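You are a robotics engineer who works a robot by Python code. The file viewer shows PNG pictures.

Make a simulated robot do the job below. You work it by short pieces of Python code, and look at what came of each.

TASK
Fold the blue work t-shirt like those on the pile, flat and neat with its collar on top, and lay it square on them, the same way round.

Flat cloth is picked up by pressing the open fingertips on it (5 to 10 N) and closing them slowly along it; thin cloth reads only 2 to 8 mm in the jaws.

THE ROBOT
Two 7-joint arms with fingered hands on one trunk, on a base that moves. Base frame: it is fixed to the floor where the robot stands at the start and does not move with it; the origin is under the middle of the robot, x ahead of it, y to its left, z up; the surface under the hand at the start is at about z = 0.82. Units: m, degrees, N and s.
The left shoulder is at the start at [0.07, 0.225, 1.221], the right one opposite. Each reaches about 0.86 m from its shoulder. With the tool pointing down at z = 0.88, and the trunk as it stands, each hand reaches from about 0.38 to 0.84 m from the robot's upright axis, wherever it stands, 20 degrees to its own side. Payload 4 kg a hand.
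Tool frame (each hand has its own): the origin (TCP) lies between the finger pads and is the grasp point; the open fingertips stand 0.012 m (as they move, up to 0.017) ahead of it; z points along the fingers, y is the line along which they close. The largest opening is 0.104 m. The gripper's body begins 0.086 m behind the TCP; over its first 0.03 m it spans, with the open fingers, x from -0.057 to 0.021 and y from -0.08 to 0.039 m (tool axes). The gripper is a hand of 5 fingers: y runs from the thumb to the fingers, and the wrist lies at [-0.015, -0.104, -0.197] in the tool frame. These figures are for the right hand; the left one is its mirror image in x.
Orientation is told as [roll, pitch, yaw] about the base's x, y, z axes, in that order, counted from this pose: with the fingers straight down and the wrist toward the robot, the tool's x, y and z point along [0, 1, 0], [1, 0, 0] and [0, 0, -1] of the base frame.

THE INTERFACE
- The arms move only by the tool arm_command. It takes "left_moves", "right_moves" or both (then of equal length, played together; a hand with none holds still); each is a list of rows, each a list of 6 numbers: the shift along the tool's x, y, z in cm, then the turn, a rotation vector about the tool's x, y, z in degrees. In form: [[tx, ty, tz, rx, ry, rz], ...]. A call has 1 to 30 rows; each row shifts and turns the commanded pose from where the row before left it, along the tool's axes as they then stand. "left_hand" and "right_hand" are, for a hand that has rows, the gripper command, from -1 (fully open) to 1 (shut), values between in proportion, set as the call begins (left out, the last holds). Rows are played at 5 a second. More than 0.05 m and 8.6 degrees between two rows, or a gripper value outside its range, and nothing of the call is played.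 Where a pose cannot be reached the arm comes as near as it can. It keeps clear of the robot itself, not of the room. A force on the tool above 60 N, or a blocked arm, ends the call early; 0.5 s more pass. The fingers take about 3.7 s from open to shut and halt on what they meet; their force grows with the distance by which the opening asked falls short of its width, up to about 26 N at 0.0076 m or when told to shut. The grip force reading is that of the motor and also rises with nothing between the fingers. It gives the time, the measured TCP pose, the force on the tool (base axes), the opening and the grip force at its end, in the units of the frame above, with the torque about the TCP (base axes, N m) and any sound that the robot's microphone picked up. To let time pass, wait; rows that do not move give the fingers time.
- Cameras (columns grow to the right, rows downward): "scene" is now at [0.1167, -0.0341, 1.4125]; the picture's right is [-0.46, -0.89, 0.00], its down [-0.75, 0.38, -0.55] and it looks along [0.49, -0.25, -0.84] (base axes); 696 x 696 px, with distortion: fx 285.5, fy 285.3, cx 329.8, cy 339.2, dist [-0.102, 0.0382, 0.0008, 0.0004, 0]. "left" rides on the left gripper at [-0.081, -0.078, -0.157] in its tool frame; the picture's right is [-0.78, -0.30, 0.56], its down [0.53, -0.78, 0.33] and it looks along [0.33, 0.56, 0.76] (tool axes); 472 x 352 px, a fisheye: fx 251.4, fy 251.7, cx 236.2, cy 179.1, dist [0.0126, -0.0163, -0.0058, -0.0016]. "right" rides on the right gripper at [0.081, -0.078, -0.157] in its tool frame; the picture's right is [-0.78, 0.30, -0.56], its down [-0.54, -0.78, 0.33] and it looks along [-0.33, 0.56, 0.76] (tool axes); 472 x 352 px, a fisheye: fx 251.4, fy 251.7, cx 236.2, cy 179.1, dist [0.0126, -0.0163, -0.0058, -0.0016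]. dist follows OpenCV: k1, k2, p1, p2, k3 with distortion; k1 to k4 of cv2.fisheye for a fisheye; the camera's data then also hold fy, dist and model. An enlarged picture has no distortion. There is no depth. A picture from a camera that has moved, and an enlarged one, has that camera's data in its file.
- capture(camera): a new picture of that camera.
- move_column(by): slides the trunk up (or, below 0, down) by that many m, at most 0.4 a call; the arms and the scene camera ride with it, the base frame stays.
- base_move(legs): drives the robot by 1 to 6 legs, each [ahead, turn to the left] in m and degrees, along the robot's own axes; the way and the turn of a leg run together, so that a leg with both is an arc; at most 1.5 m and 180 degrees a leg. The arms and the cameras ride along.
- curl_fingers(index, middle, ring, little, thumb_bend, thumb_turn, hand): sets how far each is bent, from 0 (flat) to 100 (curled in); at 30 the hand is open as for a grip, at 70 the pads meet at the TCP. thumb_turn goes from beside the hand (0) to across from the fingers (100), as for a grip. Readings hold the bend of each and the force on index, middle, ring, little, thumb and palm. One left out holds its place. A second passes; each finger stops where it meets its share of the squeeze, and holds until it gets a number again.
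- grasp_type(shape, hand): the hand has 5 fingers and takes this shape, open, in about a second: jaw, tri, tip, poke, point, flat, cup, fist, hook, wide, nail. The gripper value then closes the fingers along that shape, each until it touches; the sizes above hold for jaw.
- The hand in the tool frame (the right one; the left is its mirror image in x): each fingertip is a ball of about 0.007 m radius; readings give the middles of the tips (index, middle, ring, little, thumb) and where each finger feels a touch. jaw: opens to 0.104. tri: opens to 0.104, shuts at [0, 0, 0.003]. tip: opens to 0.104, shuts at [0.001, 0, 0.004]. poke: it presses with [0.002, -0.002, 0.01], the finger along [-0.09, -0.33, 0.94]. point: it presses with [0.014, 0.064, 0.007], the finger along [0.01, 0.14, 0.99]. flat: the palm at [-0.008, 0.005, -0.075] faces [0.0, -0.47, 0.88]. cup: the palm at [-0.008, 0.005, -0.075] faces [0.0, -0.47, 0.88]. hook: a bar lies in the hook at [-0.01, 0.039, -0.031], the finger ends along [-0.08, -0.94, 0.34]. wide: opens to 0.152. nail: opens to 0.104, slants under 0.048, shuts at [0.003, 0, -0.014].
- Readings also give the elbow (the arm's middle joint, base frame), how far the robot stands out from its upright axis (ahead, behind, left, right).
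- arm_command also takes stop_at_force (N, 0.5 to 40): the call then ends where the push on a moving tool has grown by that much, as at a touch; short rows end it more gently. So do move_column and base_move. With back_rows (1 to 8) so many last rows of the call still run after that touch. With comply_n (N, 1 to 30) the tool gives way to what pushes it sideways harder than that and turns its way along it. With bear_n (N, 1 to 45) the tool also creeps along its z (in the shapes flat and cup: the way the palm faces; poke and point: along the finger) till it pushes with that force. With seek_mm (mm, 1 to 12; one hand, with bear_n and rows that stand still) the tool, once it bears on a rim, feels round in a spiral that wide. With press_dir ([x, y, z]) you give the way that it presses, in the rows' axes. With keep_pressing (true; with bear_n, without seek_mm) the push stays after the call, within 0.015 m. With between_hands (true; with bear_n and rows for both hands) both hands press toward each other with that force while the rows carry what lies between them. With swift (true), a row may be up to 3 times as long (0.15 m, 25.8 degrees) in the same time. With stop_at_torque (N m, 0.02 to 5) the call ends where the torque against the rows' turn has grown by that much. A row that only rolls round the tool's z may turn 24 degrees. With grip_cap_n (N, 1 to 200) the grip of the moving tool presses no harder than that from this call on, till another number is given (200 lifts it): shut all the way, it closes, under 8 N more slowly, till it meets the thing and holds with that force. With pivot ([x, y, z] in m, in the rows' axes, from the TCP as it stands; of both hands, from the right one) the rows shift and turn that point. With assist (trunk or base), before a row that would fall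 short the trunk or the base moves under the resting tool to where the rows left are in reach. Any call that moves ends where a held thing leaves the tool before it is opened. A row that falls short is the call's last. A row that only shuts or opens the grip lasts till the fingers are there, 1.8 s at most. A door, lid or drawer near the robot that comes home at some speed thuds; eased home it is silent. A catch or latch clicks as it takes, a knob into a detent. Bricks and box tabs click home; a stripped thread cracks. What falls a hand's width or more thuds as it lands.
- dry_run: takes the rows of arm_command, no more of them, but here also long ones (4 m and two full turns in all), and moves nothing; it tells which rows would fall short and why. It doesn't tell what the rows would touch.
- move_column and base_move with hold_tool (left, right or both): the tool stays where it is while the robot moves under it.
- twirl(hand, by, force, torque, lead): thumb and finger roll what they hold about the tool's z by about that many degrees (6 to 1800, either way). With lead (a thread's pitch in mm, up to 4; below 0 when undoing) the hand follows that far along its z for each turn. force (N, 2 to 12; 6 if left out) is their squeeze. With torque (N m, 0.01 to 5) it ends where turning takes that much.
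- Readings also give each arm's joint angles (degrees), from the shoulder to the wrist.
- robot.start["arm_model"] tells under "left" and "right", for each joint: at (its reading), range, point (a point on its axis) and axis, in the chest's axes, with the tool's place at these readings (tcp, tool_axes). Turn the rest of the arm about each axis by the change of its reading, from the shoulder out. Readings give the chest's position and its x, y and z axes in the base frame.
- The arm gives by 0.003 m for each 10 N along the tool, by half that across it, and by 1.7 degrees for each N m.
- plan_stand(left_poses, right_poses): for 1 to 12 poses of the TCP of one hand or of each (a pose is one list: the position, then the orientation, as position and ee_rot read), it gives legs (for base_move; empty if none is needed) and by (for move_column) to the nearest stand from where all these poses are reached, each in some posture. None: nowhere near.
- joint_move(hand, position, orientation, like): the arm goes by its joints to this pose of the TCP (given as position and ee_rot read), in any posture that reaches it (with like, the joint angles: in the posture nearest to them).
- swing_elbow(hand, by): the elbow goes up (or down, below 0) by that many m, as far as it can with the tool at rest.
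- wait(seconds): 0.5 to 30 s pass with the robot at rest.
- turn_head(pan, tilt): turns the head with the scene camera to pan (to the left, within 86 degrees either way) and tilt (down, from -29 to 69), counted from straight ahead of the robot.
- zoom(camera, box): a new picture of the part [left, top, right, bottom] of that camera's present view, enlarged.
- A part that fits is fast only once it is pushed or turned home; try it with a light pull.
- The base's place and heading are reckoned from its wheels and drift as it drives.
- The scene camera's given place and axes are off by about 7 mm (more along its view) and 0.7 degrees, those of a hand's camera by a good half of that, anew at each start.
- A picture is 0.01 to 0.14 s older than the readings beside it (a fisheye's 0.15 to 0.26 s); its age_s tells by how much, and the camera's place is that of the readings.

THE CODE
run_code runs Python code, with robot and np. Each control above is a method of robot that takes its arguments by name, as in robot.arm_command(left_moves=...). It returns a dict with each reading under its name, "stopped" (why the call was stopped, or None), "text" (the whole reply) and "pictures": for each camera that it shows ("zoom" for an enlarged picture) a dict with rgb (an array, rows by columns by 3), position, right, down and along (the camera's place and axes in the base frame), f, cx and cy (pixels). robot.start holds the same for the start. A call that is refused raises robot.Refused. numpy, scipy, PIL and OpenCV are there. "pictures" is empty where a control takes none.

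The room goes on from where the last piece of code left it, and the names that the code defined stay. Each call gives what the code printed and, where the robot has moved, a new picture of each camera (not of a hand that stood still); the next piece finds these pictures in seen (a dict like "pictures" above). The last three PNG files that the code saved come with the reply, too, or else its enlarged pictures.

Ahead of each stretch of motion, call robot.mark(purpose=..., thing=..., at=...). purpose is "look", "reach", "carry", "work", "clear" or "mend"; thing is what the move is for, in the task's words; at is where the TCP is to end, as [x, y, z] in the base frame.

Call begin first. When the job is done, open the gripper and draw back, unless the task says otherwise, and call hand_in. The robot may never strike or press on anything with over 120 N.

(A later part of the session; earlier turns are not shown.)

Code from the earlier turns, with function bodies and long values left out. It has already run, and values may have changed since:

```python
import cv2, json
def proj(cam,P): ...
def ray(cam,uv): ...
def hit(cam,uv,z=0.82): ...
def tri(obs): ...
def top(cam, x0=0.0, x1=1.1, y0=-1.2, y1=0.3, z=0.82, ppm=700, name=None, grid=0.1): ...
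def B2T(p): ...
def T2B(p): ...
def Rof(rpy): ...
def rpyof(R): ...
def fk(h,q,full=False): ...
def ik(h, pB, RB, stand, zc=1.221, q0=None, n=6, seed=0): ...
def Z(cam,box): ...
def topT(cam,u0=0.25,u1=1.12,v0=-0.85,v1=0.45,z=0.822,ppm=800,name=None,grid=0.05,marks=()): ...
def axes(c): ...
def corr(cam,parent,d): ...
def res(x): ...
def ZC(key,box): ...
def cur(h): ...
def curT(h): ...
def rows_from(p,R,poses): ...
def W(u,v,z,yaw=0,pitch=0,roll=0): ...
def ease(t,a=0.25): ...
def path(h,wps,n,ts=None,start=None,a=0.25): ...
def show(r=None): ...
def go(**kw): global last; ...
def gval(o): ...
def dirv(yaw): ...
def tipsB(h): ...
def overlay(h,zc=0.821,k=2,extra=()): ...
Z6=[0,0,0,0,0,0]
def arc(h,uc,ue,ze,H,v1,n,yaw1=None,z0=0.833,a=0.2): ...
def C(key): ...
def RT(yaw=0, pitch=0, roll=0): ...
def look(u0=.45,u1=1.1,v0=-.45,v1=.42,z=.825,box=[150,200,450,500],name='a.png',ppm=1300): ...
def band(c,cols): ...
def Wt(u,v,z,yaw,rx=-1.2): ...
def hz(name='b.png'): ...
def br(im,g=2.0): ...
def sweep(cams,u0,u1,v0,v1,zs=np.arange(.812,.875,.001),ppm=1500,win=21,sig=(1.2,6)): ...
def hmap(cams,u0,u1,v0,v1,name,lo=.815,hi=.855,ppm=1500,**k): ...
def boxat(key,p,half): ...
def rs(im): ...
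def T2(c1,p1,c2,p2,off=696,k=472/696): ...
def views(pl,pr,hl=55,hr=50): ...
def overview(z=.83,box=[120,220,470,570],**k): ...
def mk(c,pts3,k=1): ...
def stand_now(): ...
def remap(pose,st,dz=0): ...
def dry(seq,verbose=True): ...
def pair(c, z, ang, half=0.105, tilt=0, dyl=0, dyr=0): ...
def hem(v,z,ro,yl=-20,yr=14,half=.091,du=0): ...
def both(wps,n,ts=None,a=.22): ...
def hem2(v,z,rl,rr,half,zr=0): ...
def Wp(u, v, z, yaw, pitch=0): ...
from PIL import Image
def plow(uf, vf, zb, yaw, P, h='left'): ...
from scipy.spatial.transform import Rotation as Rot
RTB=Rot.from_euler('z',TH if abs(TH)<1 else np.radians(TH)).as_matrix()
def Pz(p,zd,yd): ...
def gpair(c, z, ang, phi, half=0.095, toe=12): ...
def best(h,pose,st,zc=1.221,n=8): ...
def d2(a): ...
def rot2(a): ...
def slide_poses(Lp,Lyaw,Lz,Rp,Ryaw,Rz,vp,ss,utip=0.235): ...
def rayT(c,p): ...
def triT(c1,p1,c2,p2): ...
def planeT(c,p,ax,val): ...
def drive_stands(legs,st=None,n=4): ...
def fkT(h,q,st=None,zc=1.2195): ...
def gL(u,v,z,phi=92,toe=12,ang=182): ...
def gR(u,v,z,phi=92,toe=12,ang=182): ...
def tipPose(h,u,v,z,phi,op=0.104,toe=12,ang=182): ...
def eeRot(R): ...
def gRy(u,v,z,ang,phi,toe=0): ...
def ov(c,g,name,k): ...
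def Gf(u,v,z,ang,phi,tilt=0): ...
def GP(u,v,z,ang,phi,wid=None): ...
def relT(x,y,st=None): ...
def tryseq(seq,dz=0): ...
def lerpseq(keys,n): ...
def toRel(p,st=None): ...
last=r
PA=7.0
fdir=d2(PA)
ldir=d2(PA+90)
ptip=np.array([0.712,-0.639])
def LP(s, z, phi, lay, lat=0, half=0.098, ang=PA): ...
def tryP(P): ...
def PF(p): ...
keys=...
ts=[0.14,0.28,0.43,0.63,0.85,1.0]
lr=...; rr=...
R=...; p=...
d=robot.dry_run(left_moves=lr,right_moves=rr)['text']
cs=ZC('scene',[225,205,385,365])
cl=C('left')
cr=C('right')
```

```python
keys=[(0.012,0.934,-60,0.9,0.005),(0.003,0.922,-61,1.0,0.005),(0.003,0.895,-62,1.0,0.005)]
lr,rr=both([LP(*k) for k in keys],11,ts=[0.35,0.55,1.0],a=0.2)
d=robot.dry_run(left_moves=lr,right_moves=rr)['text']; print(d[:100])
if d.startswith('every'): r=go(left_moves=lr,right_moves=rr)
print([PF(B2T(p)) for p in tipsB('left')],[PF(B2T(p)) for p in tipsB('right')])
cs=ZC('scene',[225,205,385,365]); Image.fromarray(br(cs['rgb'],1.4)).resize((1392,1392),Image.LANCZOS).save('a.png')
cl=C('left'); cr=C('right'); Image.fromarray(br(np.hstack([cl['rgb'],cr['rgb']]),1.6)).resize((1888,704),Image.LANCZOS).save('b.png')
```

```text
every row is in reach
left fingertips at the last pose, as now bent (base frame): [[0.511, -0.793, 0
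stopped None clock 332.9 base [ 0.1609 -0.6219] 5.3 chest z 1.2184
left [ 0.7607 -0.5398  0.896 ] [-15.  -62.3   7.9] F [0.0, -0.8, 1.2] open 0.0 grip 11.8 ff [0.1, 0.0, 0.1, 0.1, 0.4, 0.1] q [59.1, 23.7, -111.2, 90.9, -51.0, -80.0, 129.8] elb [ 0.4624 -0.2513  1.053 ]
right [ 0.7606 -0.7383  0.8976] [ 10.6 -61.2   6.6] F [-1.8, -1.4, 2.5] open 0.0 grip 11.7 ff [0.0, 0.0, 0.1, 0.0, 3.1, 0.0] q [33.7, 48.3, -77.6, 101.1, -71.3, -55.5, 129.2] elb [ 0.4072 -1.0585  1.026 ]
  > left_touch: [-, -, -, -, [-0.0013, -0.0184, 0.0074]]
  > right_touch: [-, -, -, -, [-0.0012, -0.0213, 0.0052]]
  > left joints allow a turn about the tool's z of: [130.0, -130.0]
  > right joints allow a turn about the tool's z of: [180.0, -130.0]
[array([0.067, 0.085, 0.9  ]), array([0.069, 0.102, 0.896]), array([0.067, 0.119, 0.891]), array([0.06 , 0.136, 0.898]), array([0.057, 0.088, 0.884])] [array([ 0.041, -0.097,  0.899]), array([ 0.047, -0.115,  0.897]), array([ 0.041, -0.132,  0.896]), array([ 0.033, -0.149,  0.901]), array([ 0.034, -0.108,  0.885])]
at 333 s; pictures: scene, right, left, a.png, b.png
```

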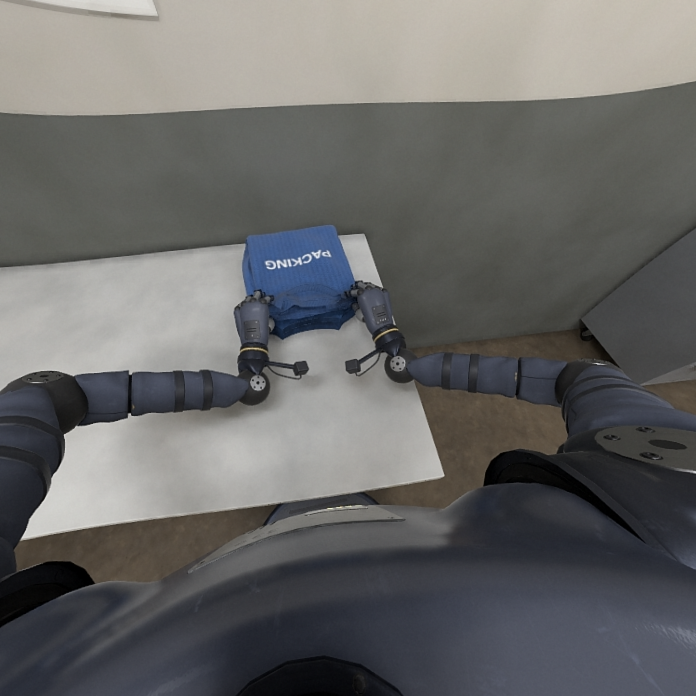

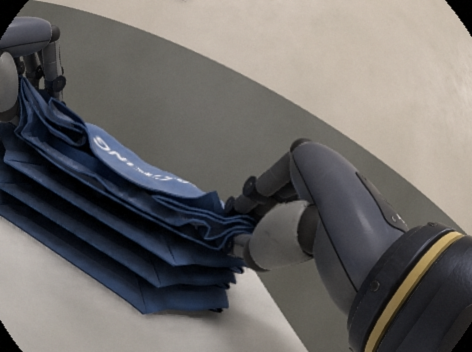

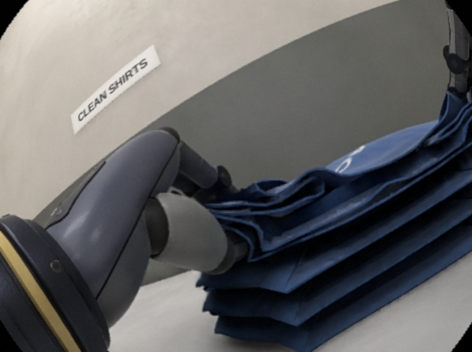

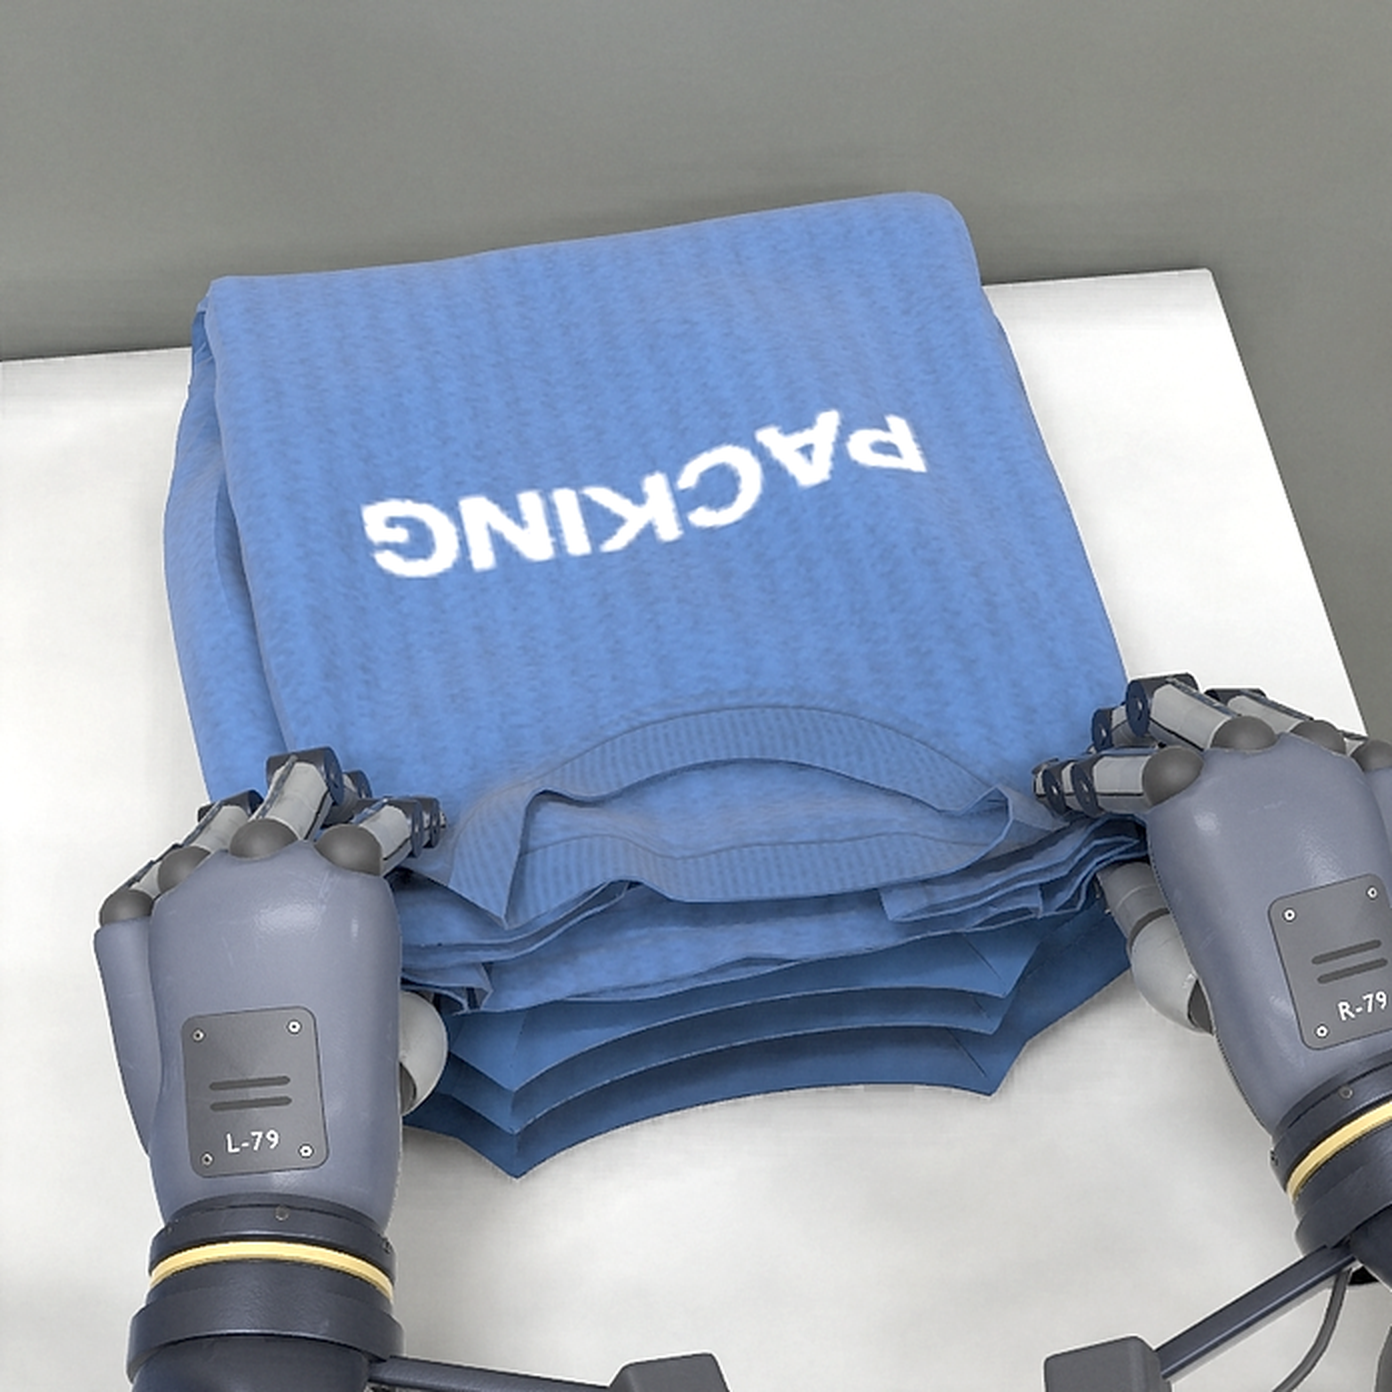

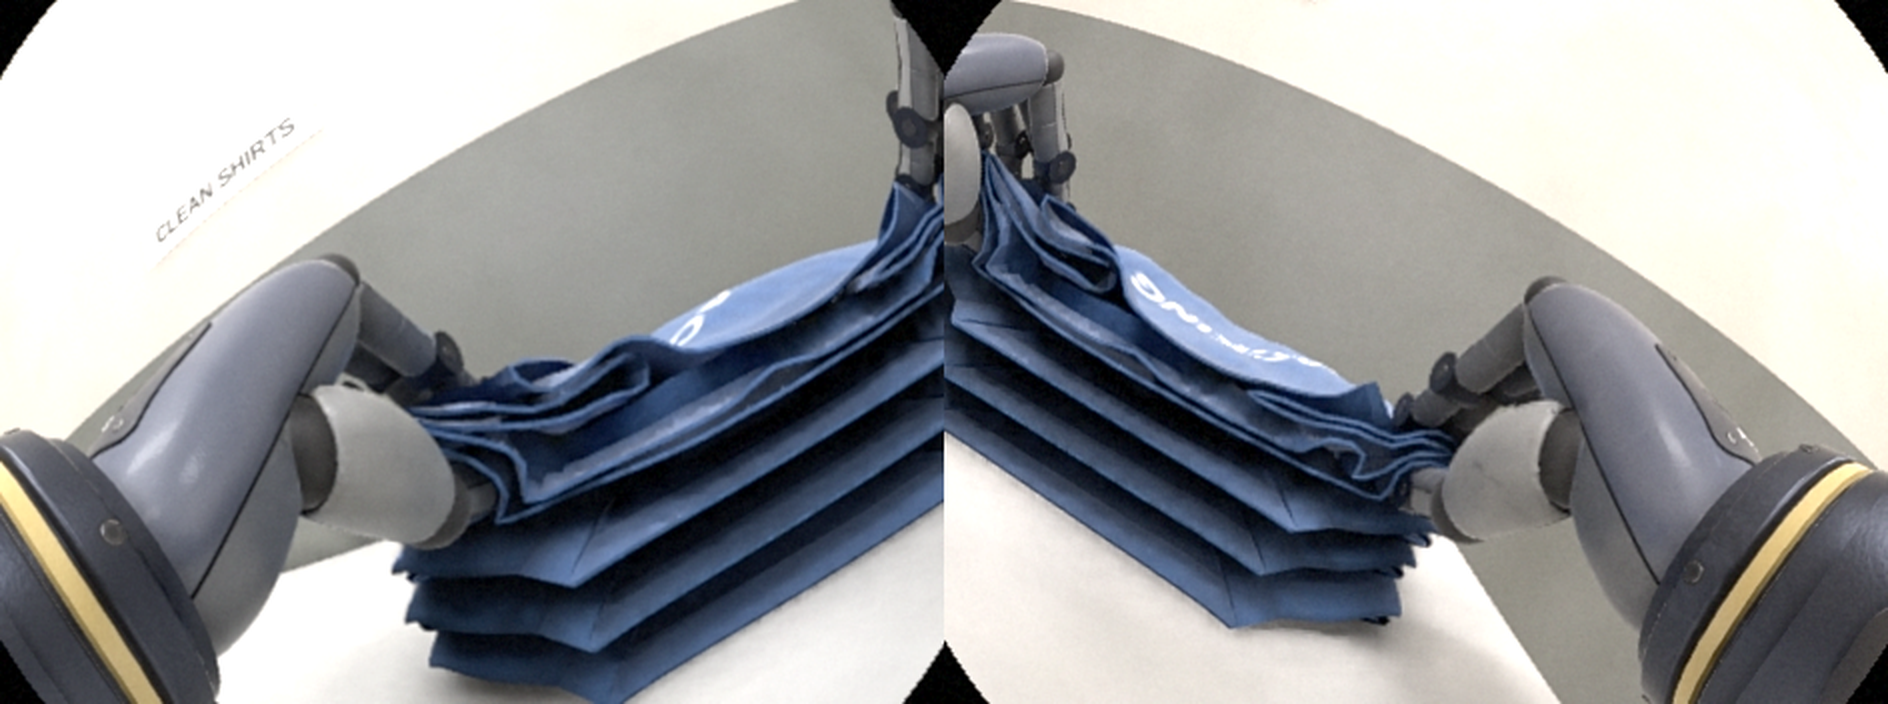

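```python
for z in (0.895,0.91):
    print(z,[PF(planeT(cs,np.array(p)/2,2,z)) for p in [(212,280),(945,197),(235,520),(290,745),(1125,675)]])
print('hem side',[PF(planeT(cs,np.array(p)/2,2,0.885)) for p in [(165,520),(207,800),(195,320)]])
print('G',PF(triT(cs,np.array((400,540))/2,cr,np.array((1146-944,292))/2)[0]))
print('tipL',PF(triT(cs,np.array((505,922))/2,cl,np.array((523,398))/2)[0]),PF(triT(cs,np.array((505,922))/2,cr,np.array((1045-944,200))/2)[0]),'tipR',PF(triT(cs,np.array((1003,790))/2,cl,np.array((897,183))/2)[0]))
print('hem',PF(triT(cs,np.array((487,1008))/2,cl,np.array((527,503))/2)[0]))
print('pile tips',PF(triT(cs,np.array((514,1090))/2,cl,np.array((578,585))/2)[0]),PF(triT(cs,np.array((1004,996))/2,cr,np.array((1296-944,531))/2)[0]))
```

```text
0.895 [array([0.345, 0.122, 0.895]), array([ 0.332, -0.14 ,  0.895]), array([0.217, 0.125, 0.895]), array([0.113, 0.118, 0.895]), array([ 0.082, -0.133,  0.895])]
0.91 [array([0.322, 0.12 , 0.91 ]), array([ 0.31 , -0.134,  0.91 ]), array([0.198, 0.123, 0.91 ]), array([0.097, 0.116, 0.91 ]), array([ 0.068, -0.127,  0.91 ])]
hem side [array([0.234, 0.148, 0.885]), array([0.106, 0.145, 0.885]), array([0.338, 0.131, 0.885])]
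G [0.195 0.074 0.896]
tipL [0.019 0.066 0.906] [0.014 0.065 0.914] tipR [ 0.022 -0.081  0.915]
hem [0.012 0.076 0.88 ]
pile tips [0.    0.072 0.856] [-0.003 -0.072  0.86 ]
at 333 s; pictures: none, as the robot has not moved
```

```python
robot.mark(purpose="clear",thing="blue work t-shirt",at=list(T2B([0.64,-0.655,0.93])))
def relposes(h):
    p0,R0=cur(h); back=-R0[:,2].copy(); back[2]=0; back/=np.linalg.norm(back)
    th0=p0+R0@np.array([0,-0.012,0.004])   # thumb tip
    l=RTB@np.r_[ldir,0]
    out=[]
    for t in np.arange(1,19)*0.2:
        op=np.clip((t-0.1)*0.0285+0.004,0.004,0.05)
        w=np.clip((t-1.2)/2.4,0,1); w=w*w*(3-2*w)
        R=Rot.from_rotvec(l*np.radians(10*w)).as_matrix()@R0
        th=th0+back*0.105*w+np.array([0,0,0.004*min(1,t/0.4)])
        out.append((th-R@np.array([0,-(op/2+0.0095),0.004]),R))
    return out
PL,PR=relposes('left'),relposes('right')
print(np.round(B2T(PL[-1][0]),3),np.round(RTB.T@PL[-1][1][:,2],2),np.round(RTB.T@PL[0][1][:,2],2))
lr=rows_from(*cur('left'),PL); rr=rows_from(*cur('right'),PR)
d=robot.dry_run(left_moves=lr,right_moves=rr)['text']; print(d[:100])
if d.startswith('every'): r=go(left_moves=lr,right_moves=rr,left_hand=gval(0.05),right_hand=gval(0.05))
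print([PF(B2T(p)) for p in tipsB('left')],[PF(B2T(p)) for p in tipsB('right')])
cs=ZC('scene',[225,205,385,365]); Image.fromarray(br(cs['rgb'],1.4)).resize((1392,1392),Image.LANCZOS).save('a.png')
cl=C('left'); cr=C('right'); Image.fromarray(br(np.hstack([cl['rgb'],cr['rgb']]),1.6)).resize((1888,704),Image.LANCZOS).save('b.png')
```

```text
[ 0.673 -0.521  0.917] [ 0.79 -0.15 -0.59] [ 0.88 -0.14 -0.45]
every row is in reach
left fingertips at the last pose, as now bent (base frame): [[0.437, -0.743, 0
stopped None clock 336.9 base [ 0.161  -0.6219] 5.3 chest z 1.2187
left [ 0.6737 -0.5212  0.9163] [-14.4 -52.7   7.5] F [-2.0, 0.8, -2.1] open 0.0503 grip 0.1 ff [0.0, 0.1, 0.1, 0.1, 0.1, 0.0] q [60.1, 33.7, -112.8, 115.3, -44.3, -86.4, 119.6] elb [ 0.4392 -0.2013  1.07  ]
right [ 0.6779 -0.77    0.9163] [ 10.7 -51.    6.4] F [0.4, -2.1, -4.0] open 0.0512 grip 0.0 ff [0.0, 0.1, 0.0, 0.0, 0.0, 0.0] q [29.4, 62.5, -78.4, 123.0, -58.3, -58.0, 118.8] elb [ 0.3663 -1.1125  1.073 ]
  > left joints allow a turn about the tool's z of: [120.0, -140.0]
  > right joints allow a turn about the tool's z of: [140.0, -110.0]
[array([-0.001,  0.115,  0.941]), array([0.   , 0.131, 0.937]), array([0.002, 0.149, 0.937]), array([-0.004,  0.167,  0.945]), array([-0.041,  0.121,  0.888])] [array([-0.028, -0.119,  0.94 ]), array([-0.025, -0.136,  0.937]), array([-0.025, -0.153,  0.937]), array([-0.032, -0.17 ,  0.946]), array([-0.069, -0.125,  0.888])]
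at 337 s; pictures: scene, right, left, a.png, b.png
```

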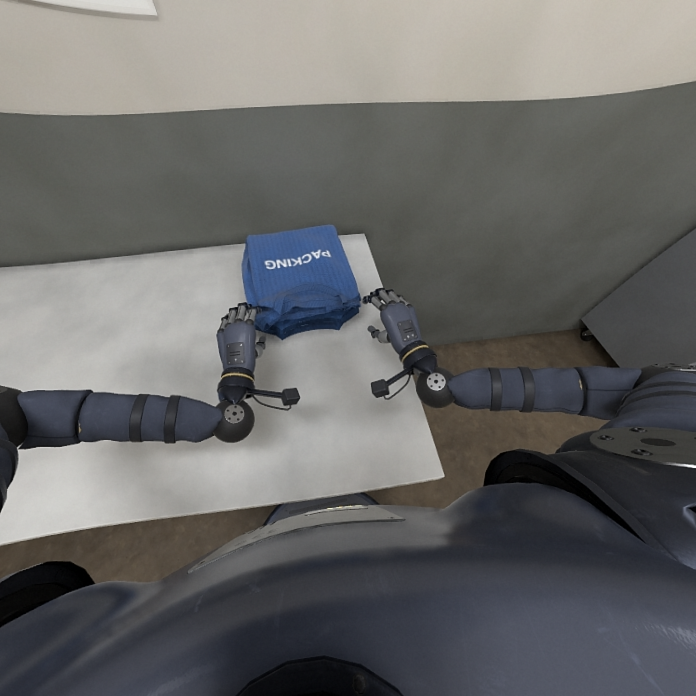

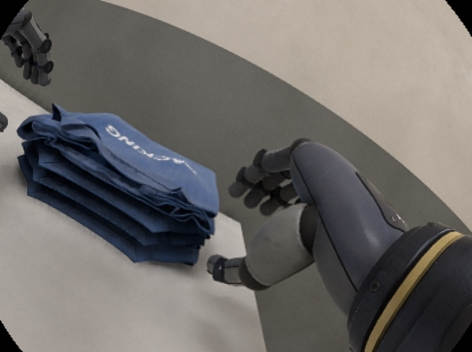

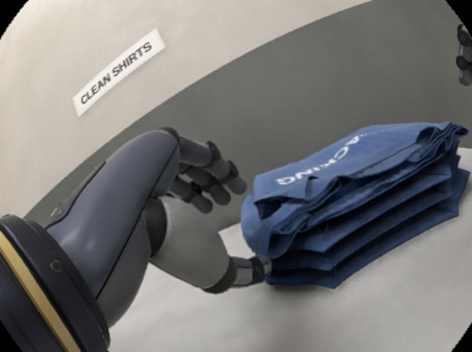

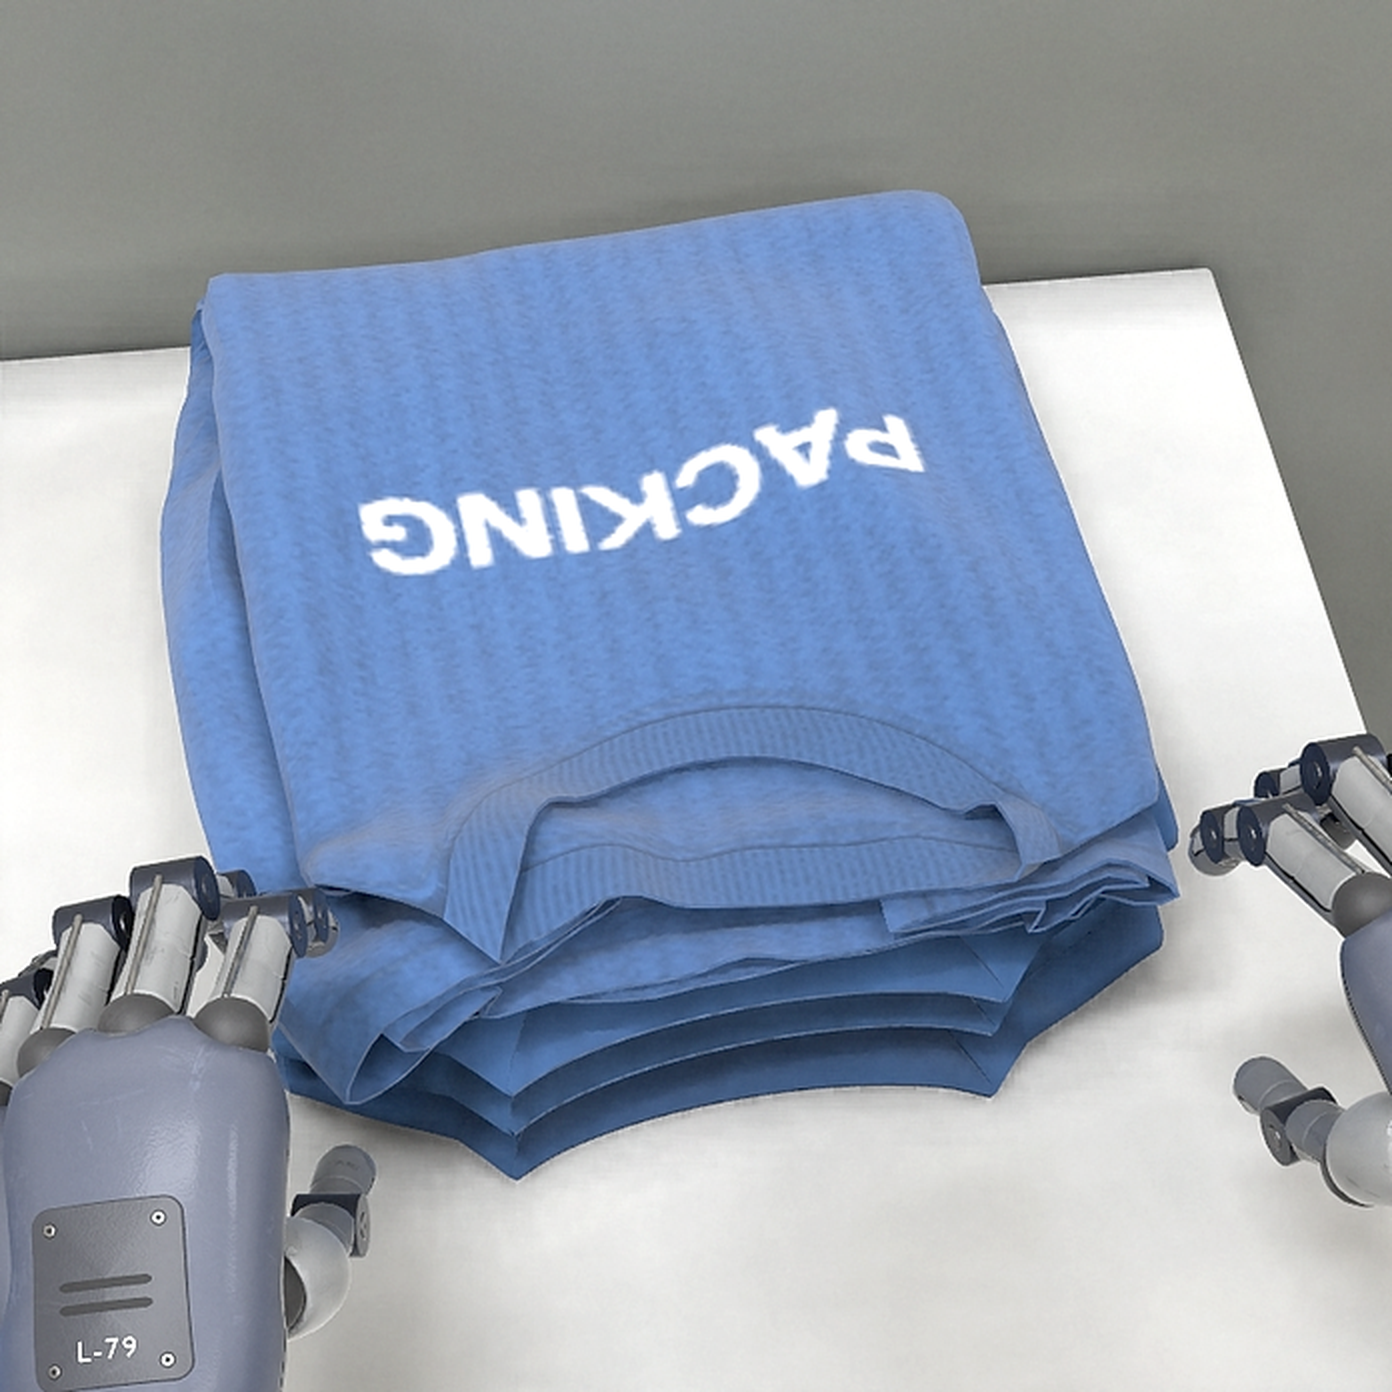

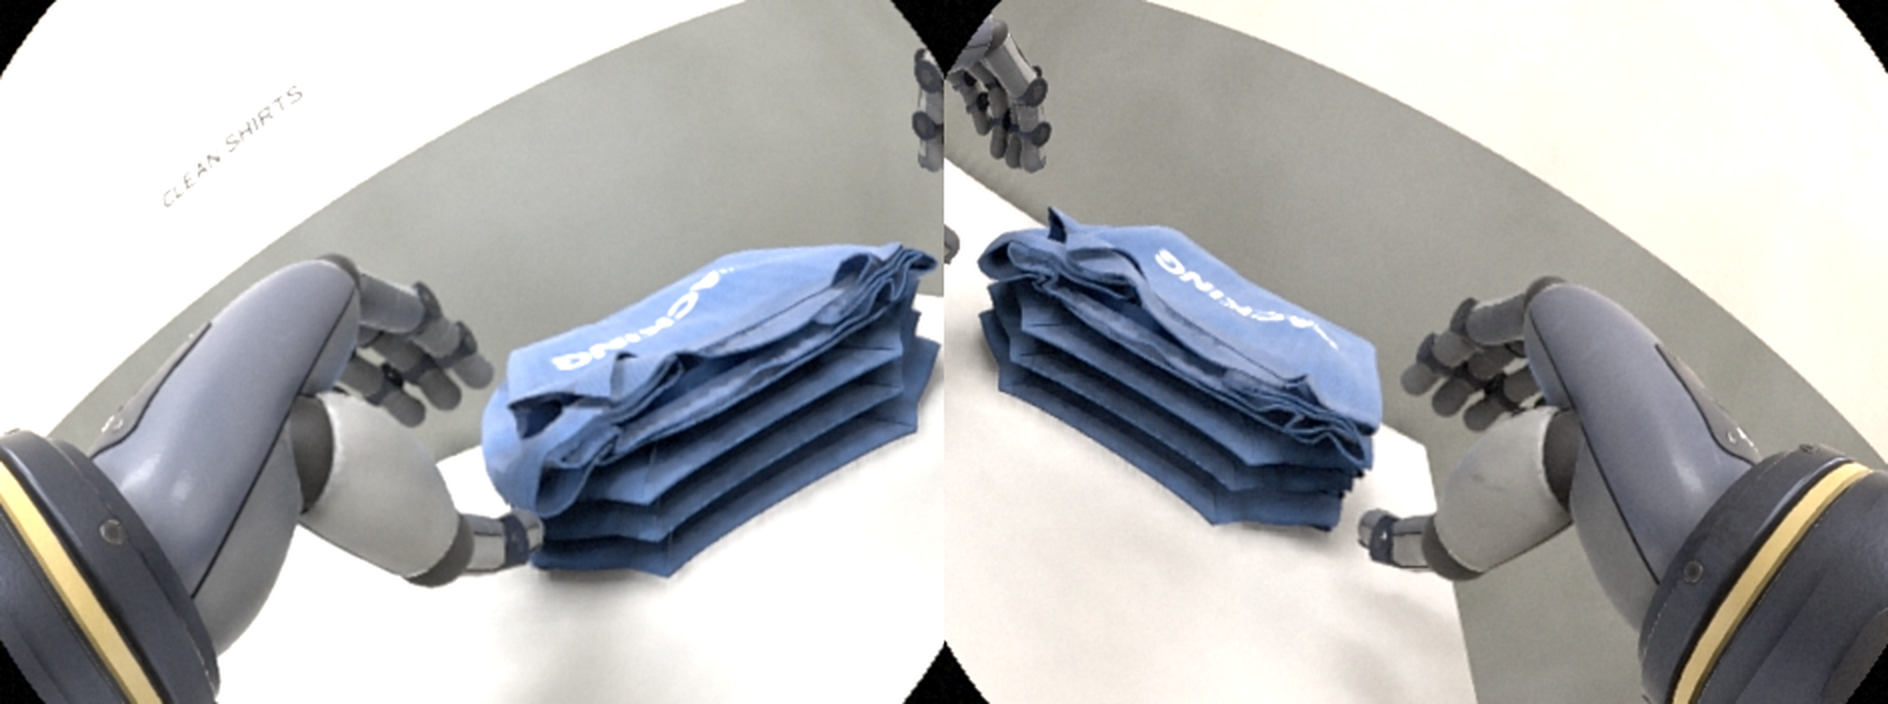

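```python
zl=ZC('left',[232,95,472,335]); zr=ZC('right',[0,70,240,310])
Image.fromarray(np.hstack([br(zl['rgb'],1.7),br(zr['rgb'],1.7)])).resize((1888,944),Image.LANCZOS).save('b.png')
def topP(c,z,name=None,ppm=2200,s0=-0.06,s1=0.42,l0=-0.2,l1=0.2):
    S,Lt=np.meshgrid(np.arange(s1,s0,-1/ppm),np.arange(l1,l0,-1/ppm),indexing='ij')
    P=np.stack([ptip[0]+S*fdir[0]+Lt*ldir[0],ptip[1]+S*fdir[1]+Lt*ldir[1],np.full_like(S,z)],-1).reshape(-1,3)@RTB.T
    uv=np.array(proj(c,P)).reshape(S.shape+(2,)).astype(np.float32)
    im=np.ascontiguousarray(br(cv2.remap(c['rgb'],uv[...,0],uv[...,1],cv2.INTER_LINEAR),1.4))
    def px(s,l): return (int((l1-l)*ppm),int((s1-s)*ppm))
    pile=[(0,0.073),(0.045,0.139),(0.355,0.135),(0.352,-0.141),(0.043,-0.14),(0,-0.073)]
    cv2.polylines(im,[np.array([px(*p) for p in pile])],True,(255,60,60),1)
    if name: Image.fromarray(im).save(name)
    return im
Image.fromarray(np.hstack([topP(cs,0.885),topP(cs,0.90)])).save('a.png')
```

```text
at 337 s; pictures: b.png, a.png
```

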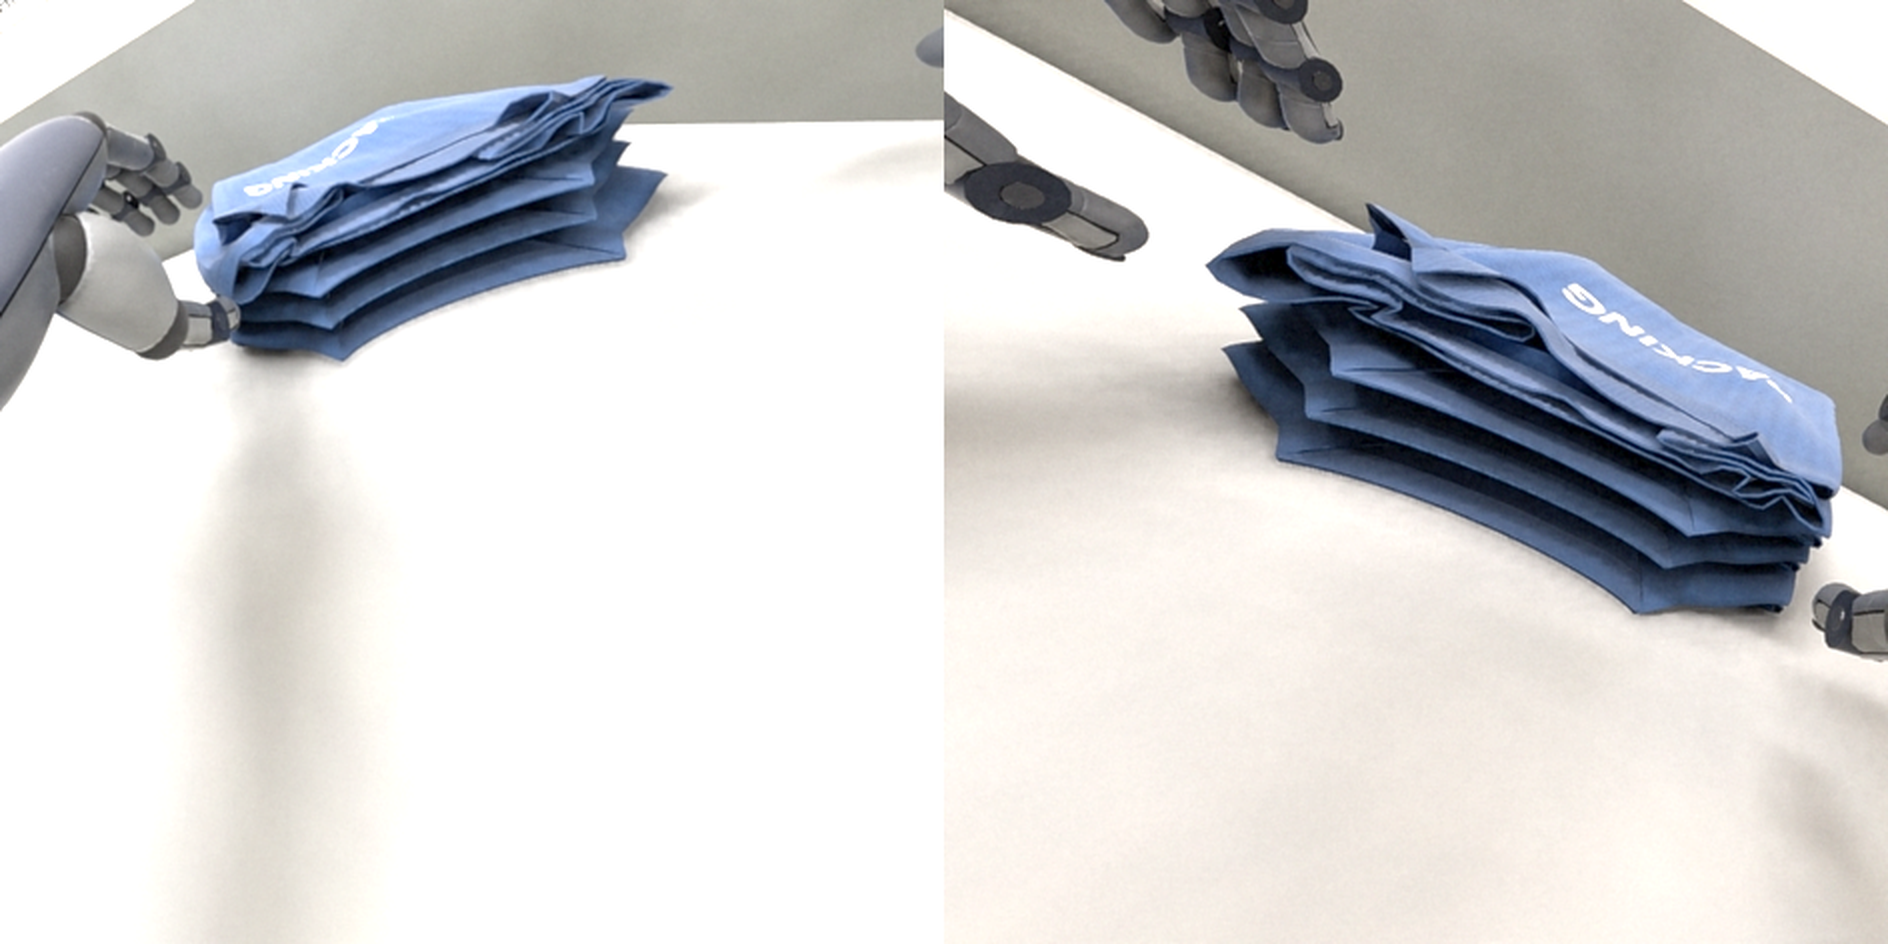

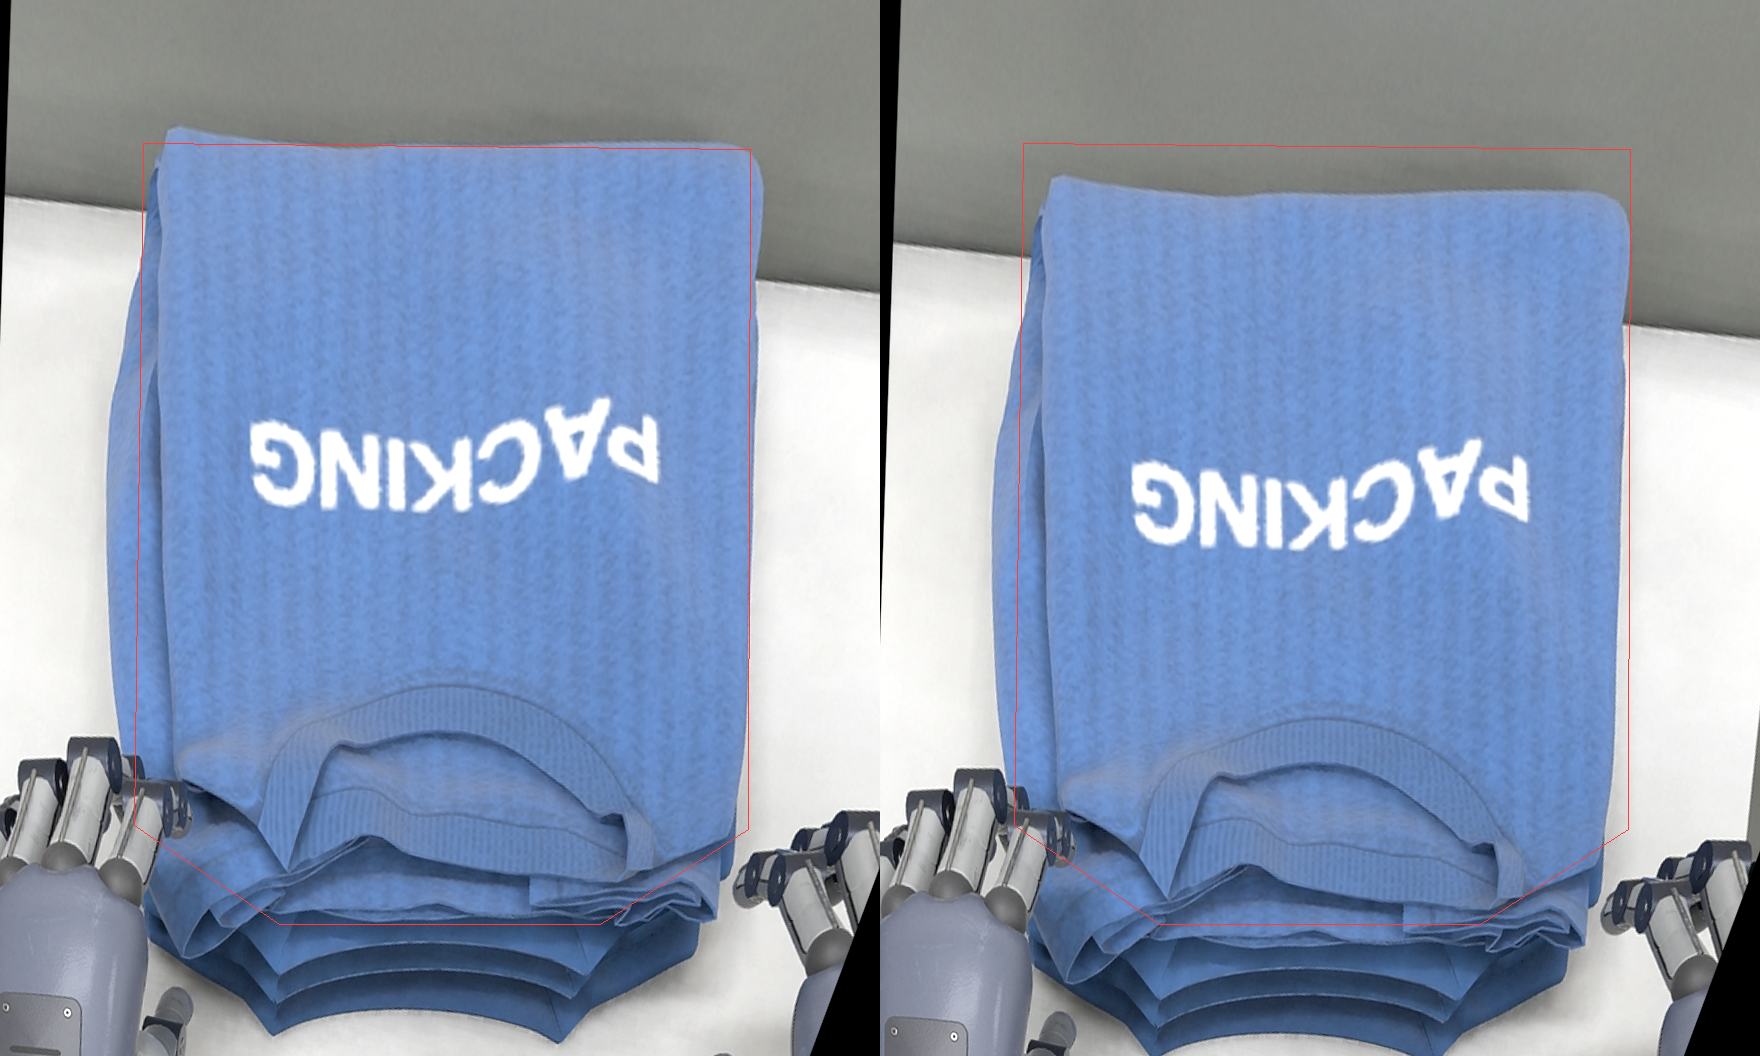

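```python
def t3(ps,pl_=None,pr_=None):
    o=[]
    if pl_: a=triT(cs,np.array(ps)/2,zl,np.array(pl_)/2); o+=[PF(a[0]),a[1]]
    if pr_: a=triT(cs,np.array(ps)/2,zr,np.array((pr_[0]-944,pr_[1]))/2); o+=[PF(a[0]),a[1]]
    return o
print('tipL',t3((500,960),(291,212),(1413,272)))
print('shL',t3((302,872),(213,212),(1368,205)))
print('farL',t3((212,277),(214,180),(1590,262)))
print('farR',t3((935,194),(385,105),(1833,402)))
print('shR',t3((1162,790),(604,77),(1840,488)))
print('hemL',t3((352,1102),(235,302),(1208,266)))
print('hemR',t3((1178,900),(672,88),(1818,538)))
print('G',t3((400,535),(255,190),(1580,297)))
print('A top',t3((835,411),(360,122),(1755,366)))
print('collar bump L',t3((545,797),(300,185),(1500,275)))
print('back collar bump',t3((630,898),(345,186),(1525,295)))
print('collar R',t3((997,805),(540,93),(1757,434)))
print('pile tip',t3((514,1092),(322,295),(1333,375)),t3((1004,998),(592,183),(1695,533)))
```

```text
tipL [array([0.006, 0.067, 0.906]), 0.0045, array([0.007, 0.069, 0.906]), 0.0003]
shL [array([0.038, 0.113, 0.921]), 0.0071, array([0.044, 0.117, 0.915]), 0.001]
farL [array([0.306, 0.118, 0.922]), 0.001, array([0.312, 0.121, 0.917]), 0.0034]
farR [array([ 0.309, -0.132,  0.912]), 0.0042, array([ 0.319, -0.134,  0.906]), 0.0035]
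shR [array([ 0.033, -0.13 ,  0.895]), 0.0025, array([ 0.031, -0.128,  0.899]), 0.0009]
hemL [array([-0.008,  0.116,  0.876]), 0.0004, array([-0.01 ,  0.116,  0.88 ]), 0.0011]
hemR [array([-0.   , -0.125,  0.885]), 0.0019, array([ 0.005, -0.125,  0.88 ]), 0.0025]
G [array([0.191, 0.074, 0.9  ]), 0.0005, array([0.19 , 0.074, 0.901]), 0.0003]
A top [array([ 0.203, -0.065,  0.915]), 0.0101, array([ 0.193, -0.062,  0.918]), 0.0128]
collar bump L [array([0.062, 0.047, 0.908]), 0.002, array([0.047, 0.053, 0.917]), 0.0133]
back collar bump [array([0.022, 0.029, 0.903]), 0.0035, array([0.011, 0.031, 0.918]), 0.0002]
collar R [array([ 0.022, -0.081,  0.908]), 0.0143, array([ 0.032, -0.078,  0.904]), 0.0]
pile tip [array([-0.001,  0.072,  0.856]), 0.0029, array([-0.002,  0.073,  0.859]), 0.0002] [array([-0.004, -0.074,  0.858]), 0.0032, array([-0.004, -0.073,  0.861]), 0.0019]
at 337 s; pictures: none, as the robot has not moved
```

```python
def PT_(s,l,z): 
    c=ptip+s*fdir+l*ldir; return np.r_[c,z]
robot.mark(purpose="work",thing="blue work t-shirt (pat flat)",at=list(T2B(PT_(0.06,0.1,0.88))))
try:
    r=robot.grasp_type(shape='flat',hand='both')
except robot.Refused as e:
    print('refused',e)
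    r=robot.grasp_type(shape='flat',hand='left'); r=robot.grasp_type(shape='flat',hand='right')
last=r; show(r); print(last['left_fingertips']); print(last['right_fingertips'])
n_=np.array([0,-0.47,0.88]); print(np.array(last['right_fingertips'])@n_, np.array([-0.008,0.005,-0.075])@n_)
```

```text
refused no such shape or hand
stopped None clock 338.8 base [ 0.1609 -0.6219] 5.3 chest z 1.2187
left [ 0.6736 -0.5214  0.9163] [-14.4 -52.7   7.5] F [-2.1, 0.8, -2.1] open 0.0 grip 0.1 ff [0.0, 0.0, 0.1, 0.0, 0.0, 0.1] q [60.1, 33.7, -112.8, 115.3, -44.3, -86.4, 119.6] elb [ 0.4392 -0.2013  1.07  ]
right [ 0.6779 -0.7698  0.9165] [ 10.7 -51.    6.4] F [0.3, -2.1, -4.0] open 0.0961 grip 0.0 ff [0.0, 0.0, 0.0, 0.1, 0.0, 0.0] q [29.4, 62.4, -78.4, 123.0, -58.4, -58.0, 118.8] elb [ 0.3663 -1.1125  1.073 ]
[[-0.0129, 0.0957, -0.0252], [0.0108, 0.106, -0.02], [0.0321, 0.0946, -0.0211], [0.0552, 0.0757, -0.0361], [-0.044, 0.0557, -0.0469]]
[[0.0107, 0.0941, -0.0216], [-0.01, 0.1041, -0.0171], [-0.0327, 0.0955, -0.0207], [-0.0539, 0.0721, -0.031], [0.0454, 0.0545, -0.0447]]
[-0.0632 -0.064  -0.0631 -0.0612 -0.065 ] -0.06835
at 339 s; pictures: scene, right, left
```

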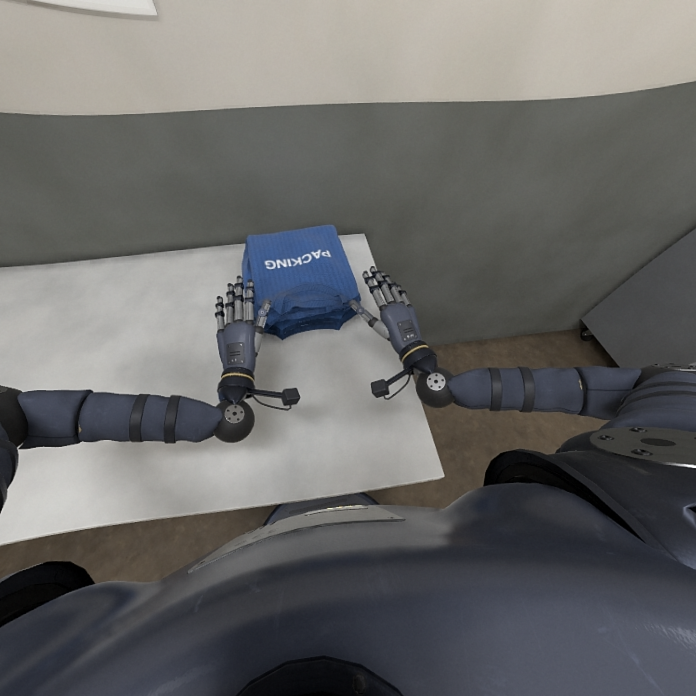

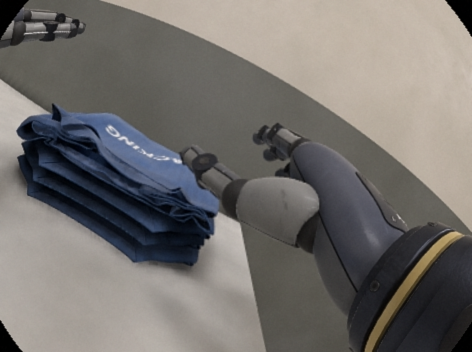

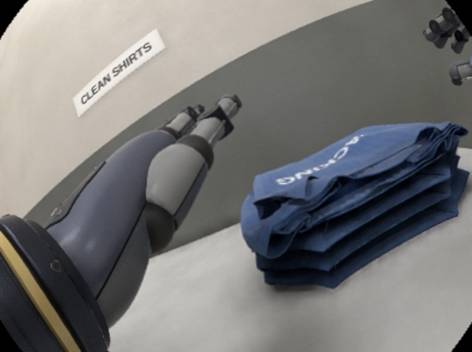

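```python
def flatP(h,s,l,z,toe=12,tilt=3):
    sg=1 if h=='left' else -1
    R=Gf(0,0,0,PA-sg*toe,-28+tilt)[1]
    O=np.array([sg*0.010,0.057,-0.034])
    return (T2B(PT_(s,l,z))-R@O,R)
def FP(s,z,ll=0.095,lr_=-0.10,**k): return (flatP('left',s,ll,z,**k),flatP('right',s,lr_,z,**k))
for h in ('left','right'):
    p,R=cur(h); sg=1 if h=='left' else -1; print(h,PF(B2T(p+R@np.array([sg*0.010,0.057,-0.034]))))
seq=[FP(0.04,0.975,0.115,-0.125,tilt=-6),FP(0.085,0.945),FP(0.085,0.900)]
tryP(seq+[FP(0.085,0.885),FP(0.09,0.945),FP(0.19,0.945),FP(0.19,0.885),FP(0.19,0.945),FP(0.285,0.945),FP(0.285,0.885),FP(0.285,0.96)])
lr,rr=both(seq,13)
d=robot.dry_run(left_moves=lr,right_moves=rr)['text']; print(d[:100])
if d.startswith('every'):
    r=go(left_moves=lr,right_moves=rr)
    r=go(left_moves=[Z6]*10,right_moves=[Z6]*10,bear_n=9)
print([PF(B2T(p)) for p in tipsB('left')],[PF(B2T(p)) for p in tipsB('right')])
cs=ZC('scene',[225,205,385,365]); Image.fromarray(br(cs['rgb'],1.4)).resize((1044,1044),Image.LANCZOS).save('a.png')
```

```text
left [-0.014  0.14   0.98 ]
right [-0.039 -0.142  0.981]
['every row is in reach']
every row is in reach
left fingertips at the last pose, as now bent (base frame): [[0.555, -0.825, 0
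stopped None clock 341.8 base [ 0.161  -0.6219] 5.3 chest z 1.2188
left [ 0.7463 -0.5411  0.845 ] [ -0.3 -24.9  -5. ] F [-1.1, 0.4, 0.0] open 0.0 grip 0.1 ff [0.0, 0.0, 0.0, 0.0, 0.1, 0.1] q [69.1, 25.8, -107.7, 98.9, -3.2, -63.3, 102.4] elb [ 0.4832 -0.2386  1.104 ]
right [ 0.7699 -0.7305  0.8446] [  0.  -25.1  19.3] F [0.1, -1.6, -0.7] open 0.0 grip 0.1 ff [0.0, 0.0, 0.0, 0.0, 0.0, 0.0] q [52.3, 49.1, -85.2, 103.5, -6.9, -41.8, 84.3] elb [ 0.4585 -1.0574  1.079 ]
  > left joints allow a turn about the tool's z of: [350.0, -130.0]
  > right joints allow a turn about the tool's z of: [140.0, -320.0]
stopped None clock 344.4 base [ 0.161  -0.6219] 5.3 chest z 1.2189
left [ 0.7457 -0.5416  0.8268] [ -0.3 -26.2  -4.9] F [1.3, 2.2, 7.7] open 0.0 grip 0.0 ff [0.0, 0.0, 0.0, 0.0, 0.1, 0.0] q [66.0, 25.0, -107.6, 96.1, -7.5, -62.5, 104.2] elb [ 0.4787 -0.2436  1.089 ]
right [ 0.7689 -0.7306  0.8281] [ -0.  -26.1  19.2] F [3.9, -1.9, 7.1] open 0.0 grip 0.0 ff [0.1, 0.1, 0.1, 0.0, 0.1, 0.1] q [49.0, 48.0, -83.8, 101.0, -11.8, -40.2, 86.7] elb [ 0.4534 -1.0529  1.066 ]
  > left_mean force: [-0.15, 1.61, 3.75]
  > right_mean force: [2.44, -1.73, 3.4]
  > left joints allow a turn about the tool's z of: [340.0, -140.0]
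  > right joints allow a turn about the tool's z of: [150.0, -320.0]
[array([0.117, 0.065, 0.892]), array([0.133, 0.086, 0.891]), array([0.127, 0.109, 0.893]), array([0.107, 0.136, 0.892]), array([0.066, 0.046, 0.894])] [array([ 0.117, -0.071,  0.893]), array([ 0.133, -0.09 ,  0.894]), array([ 0.128, -0.113,  0.893]), array([ 0.108, -0.14 ,  0.894]), array([ 0.066, -0.052,  0.895])]
at 345 s; pictures: scene, right, left, a.png
```

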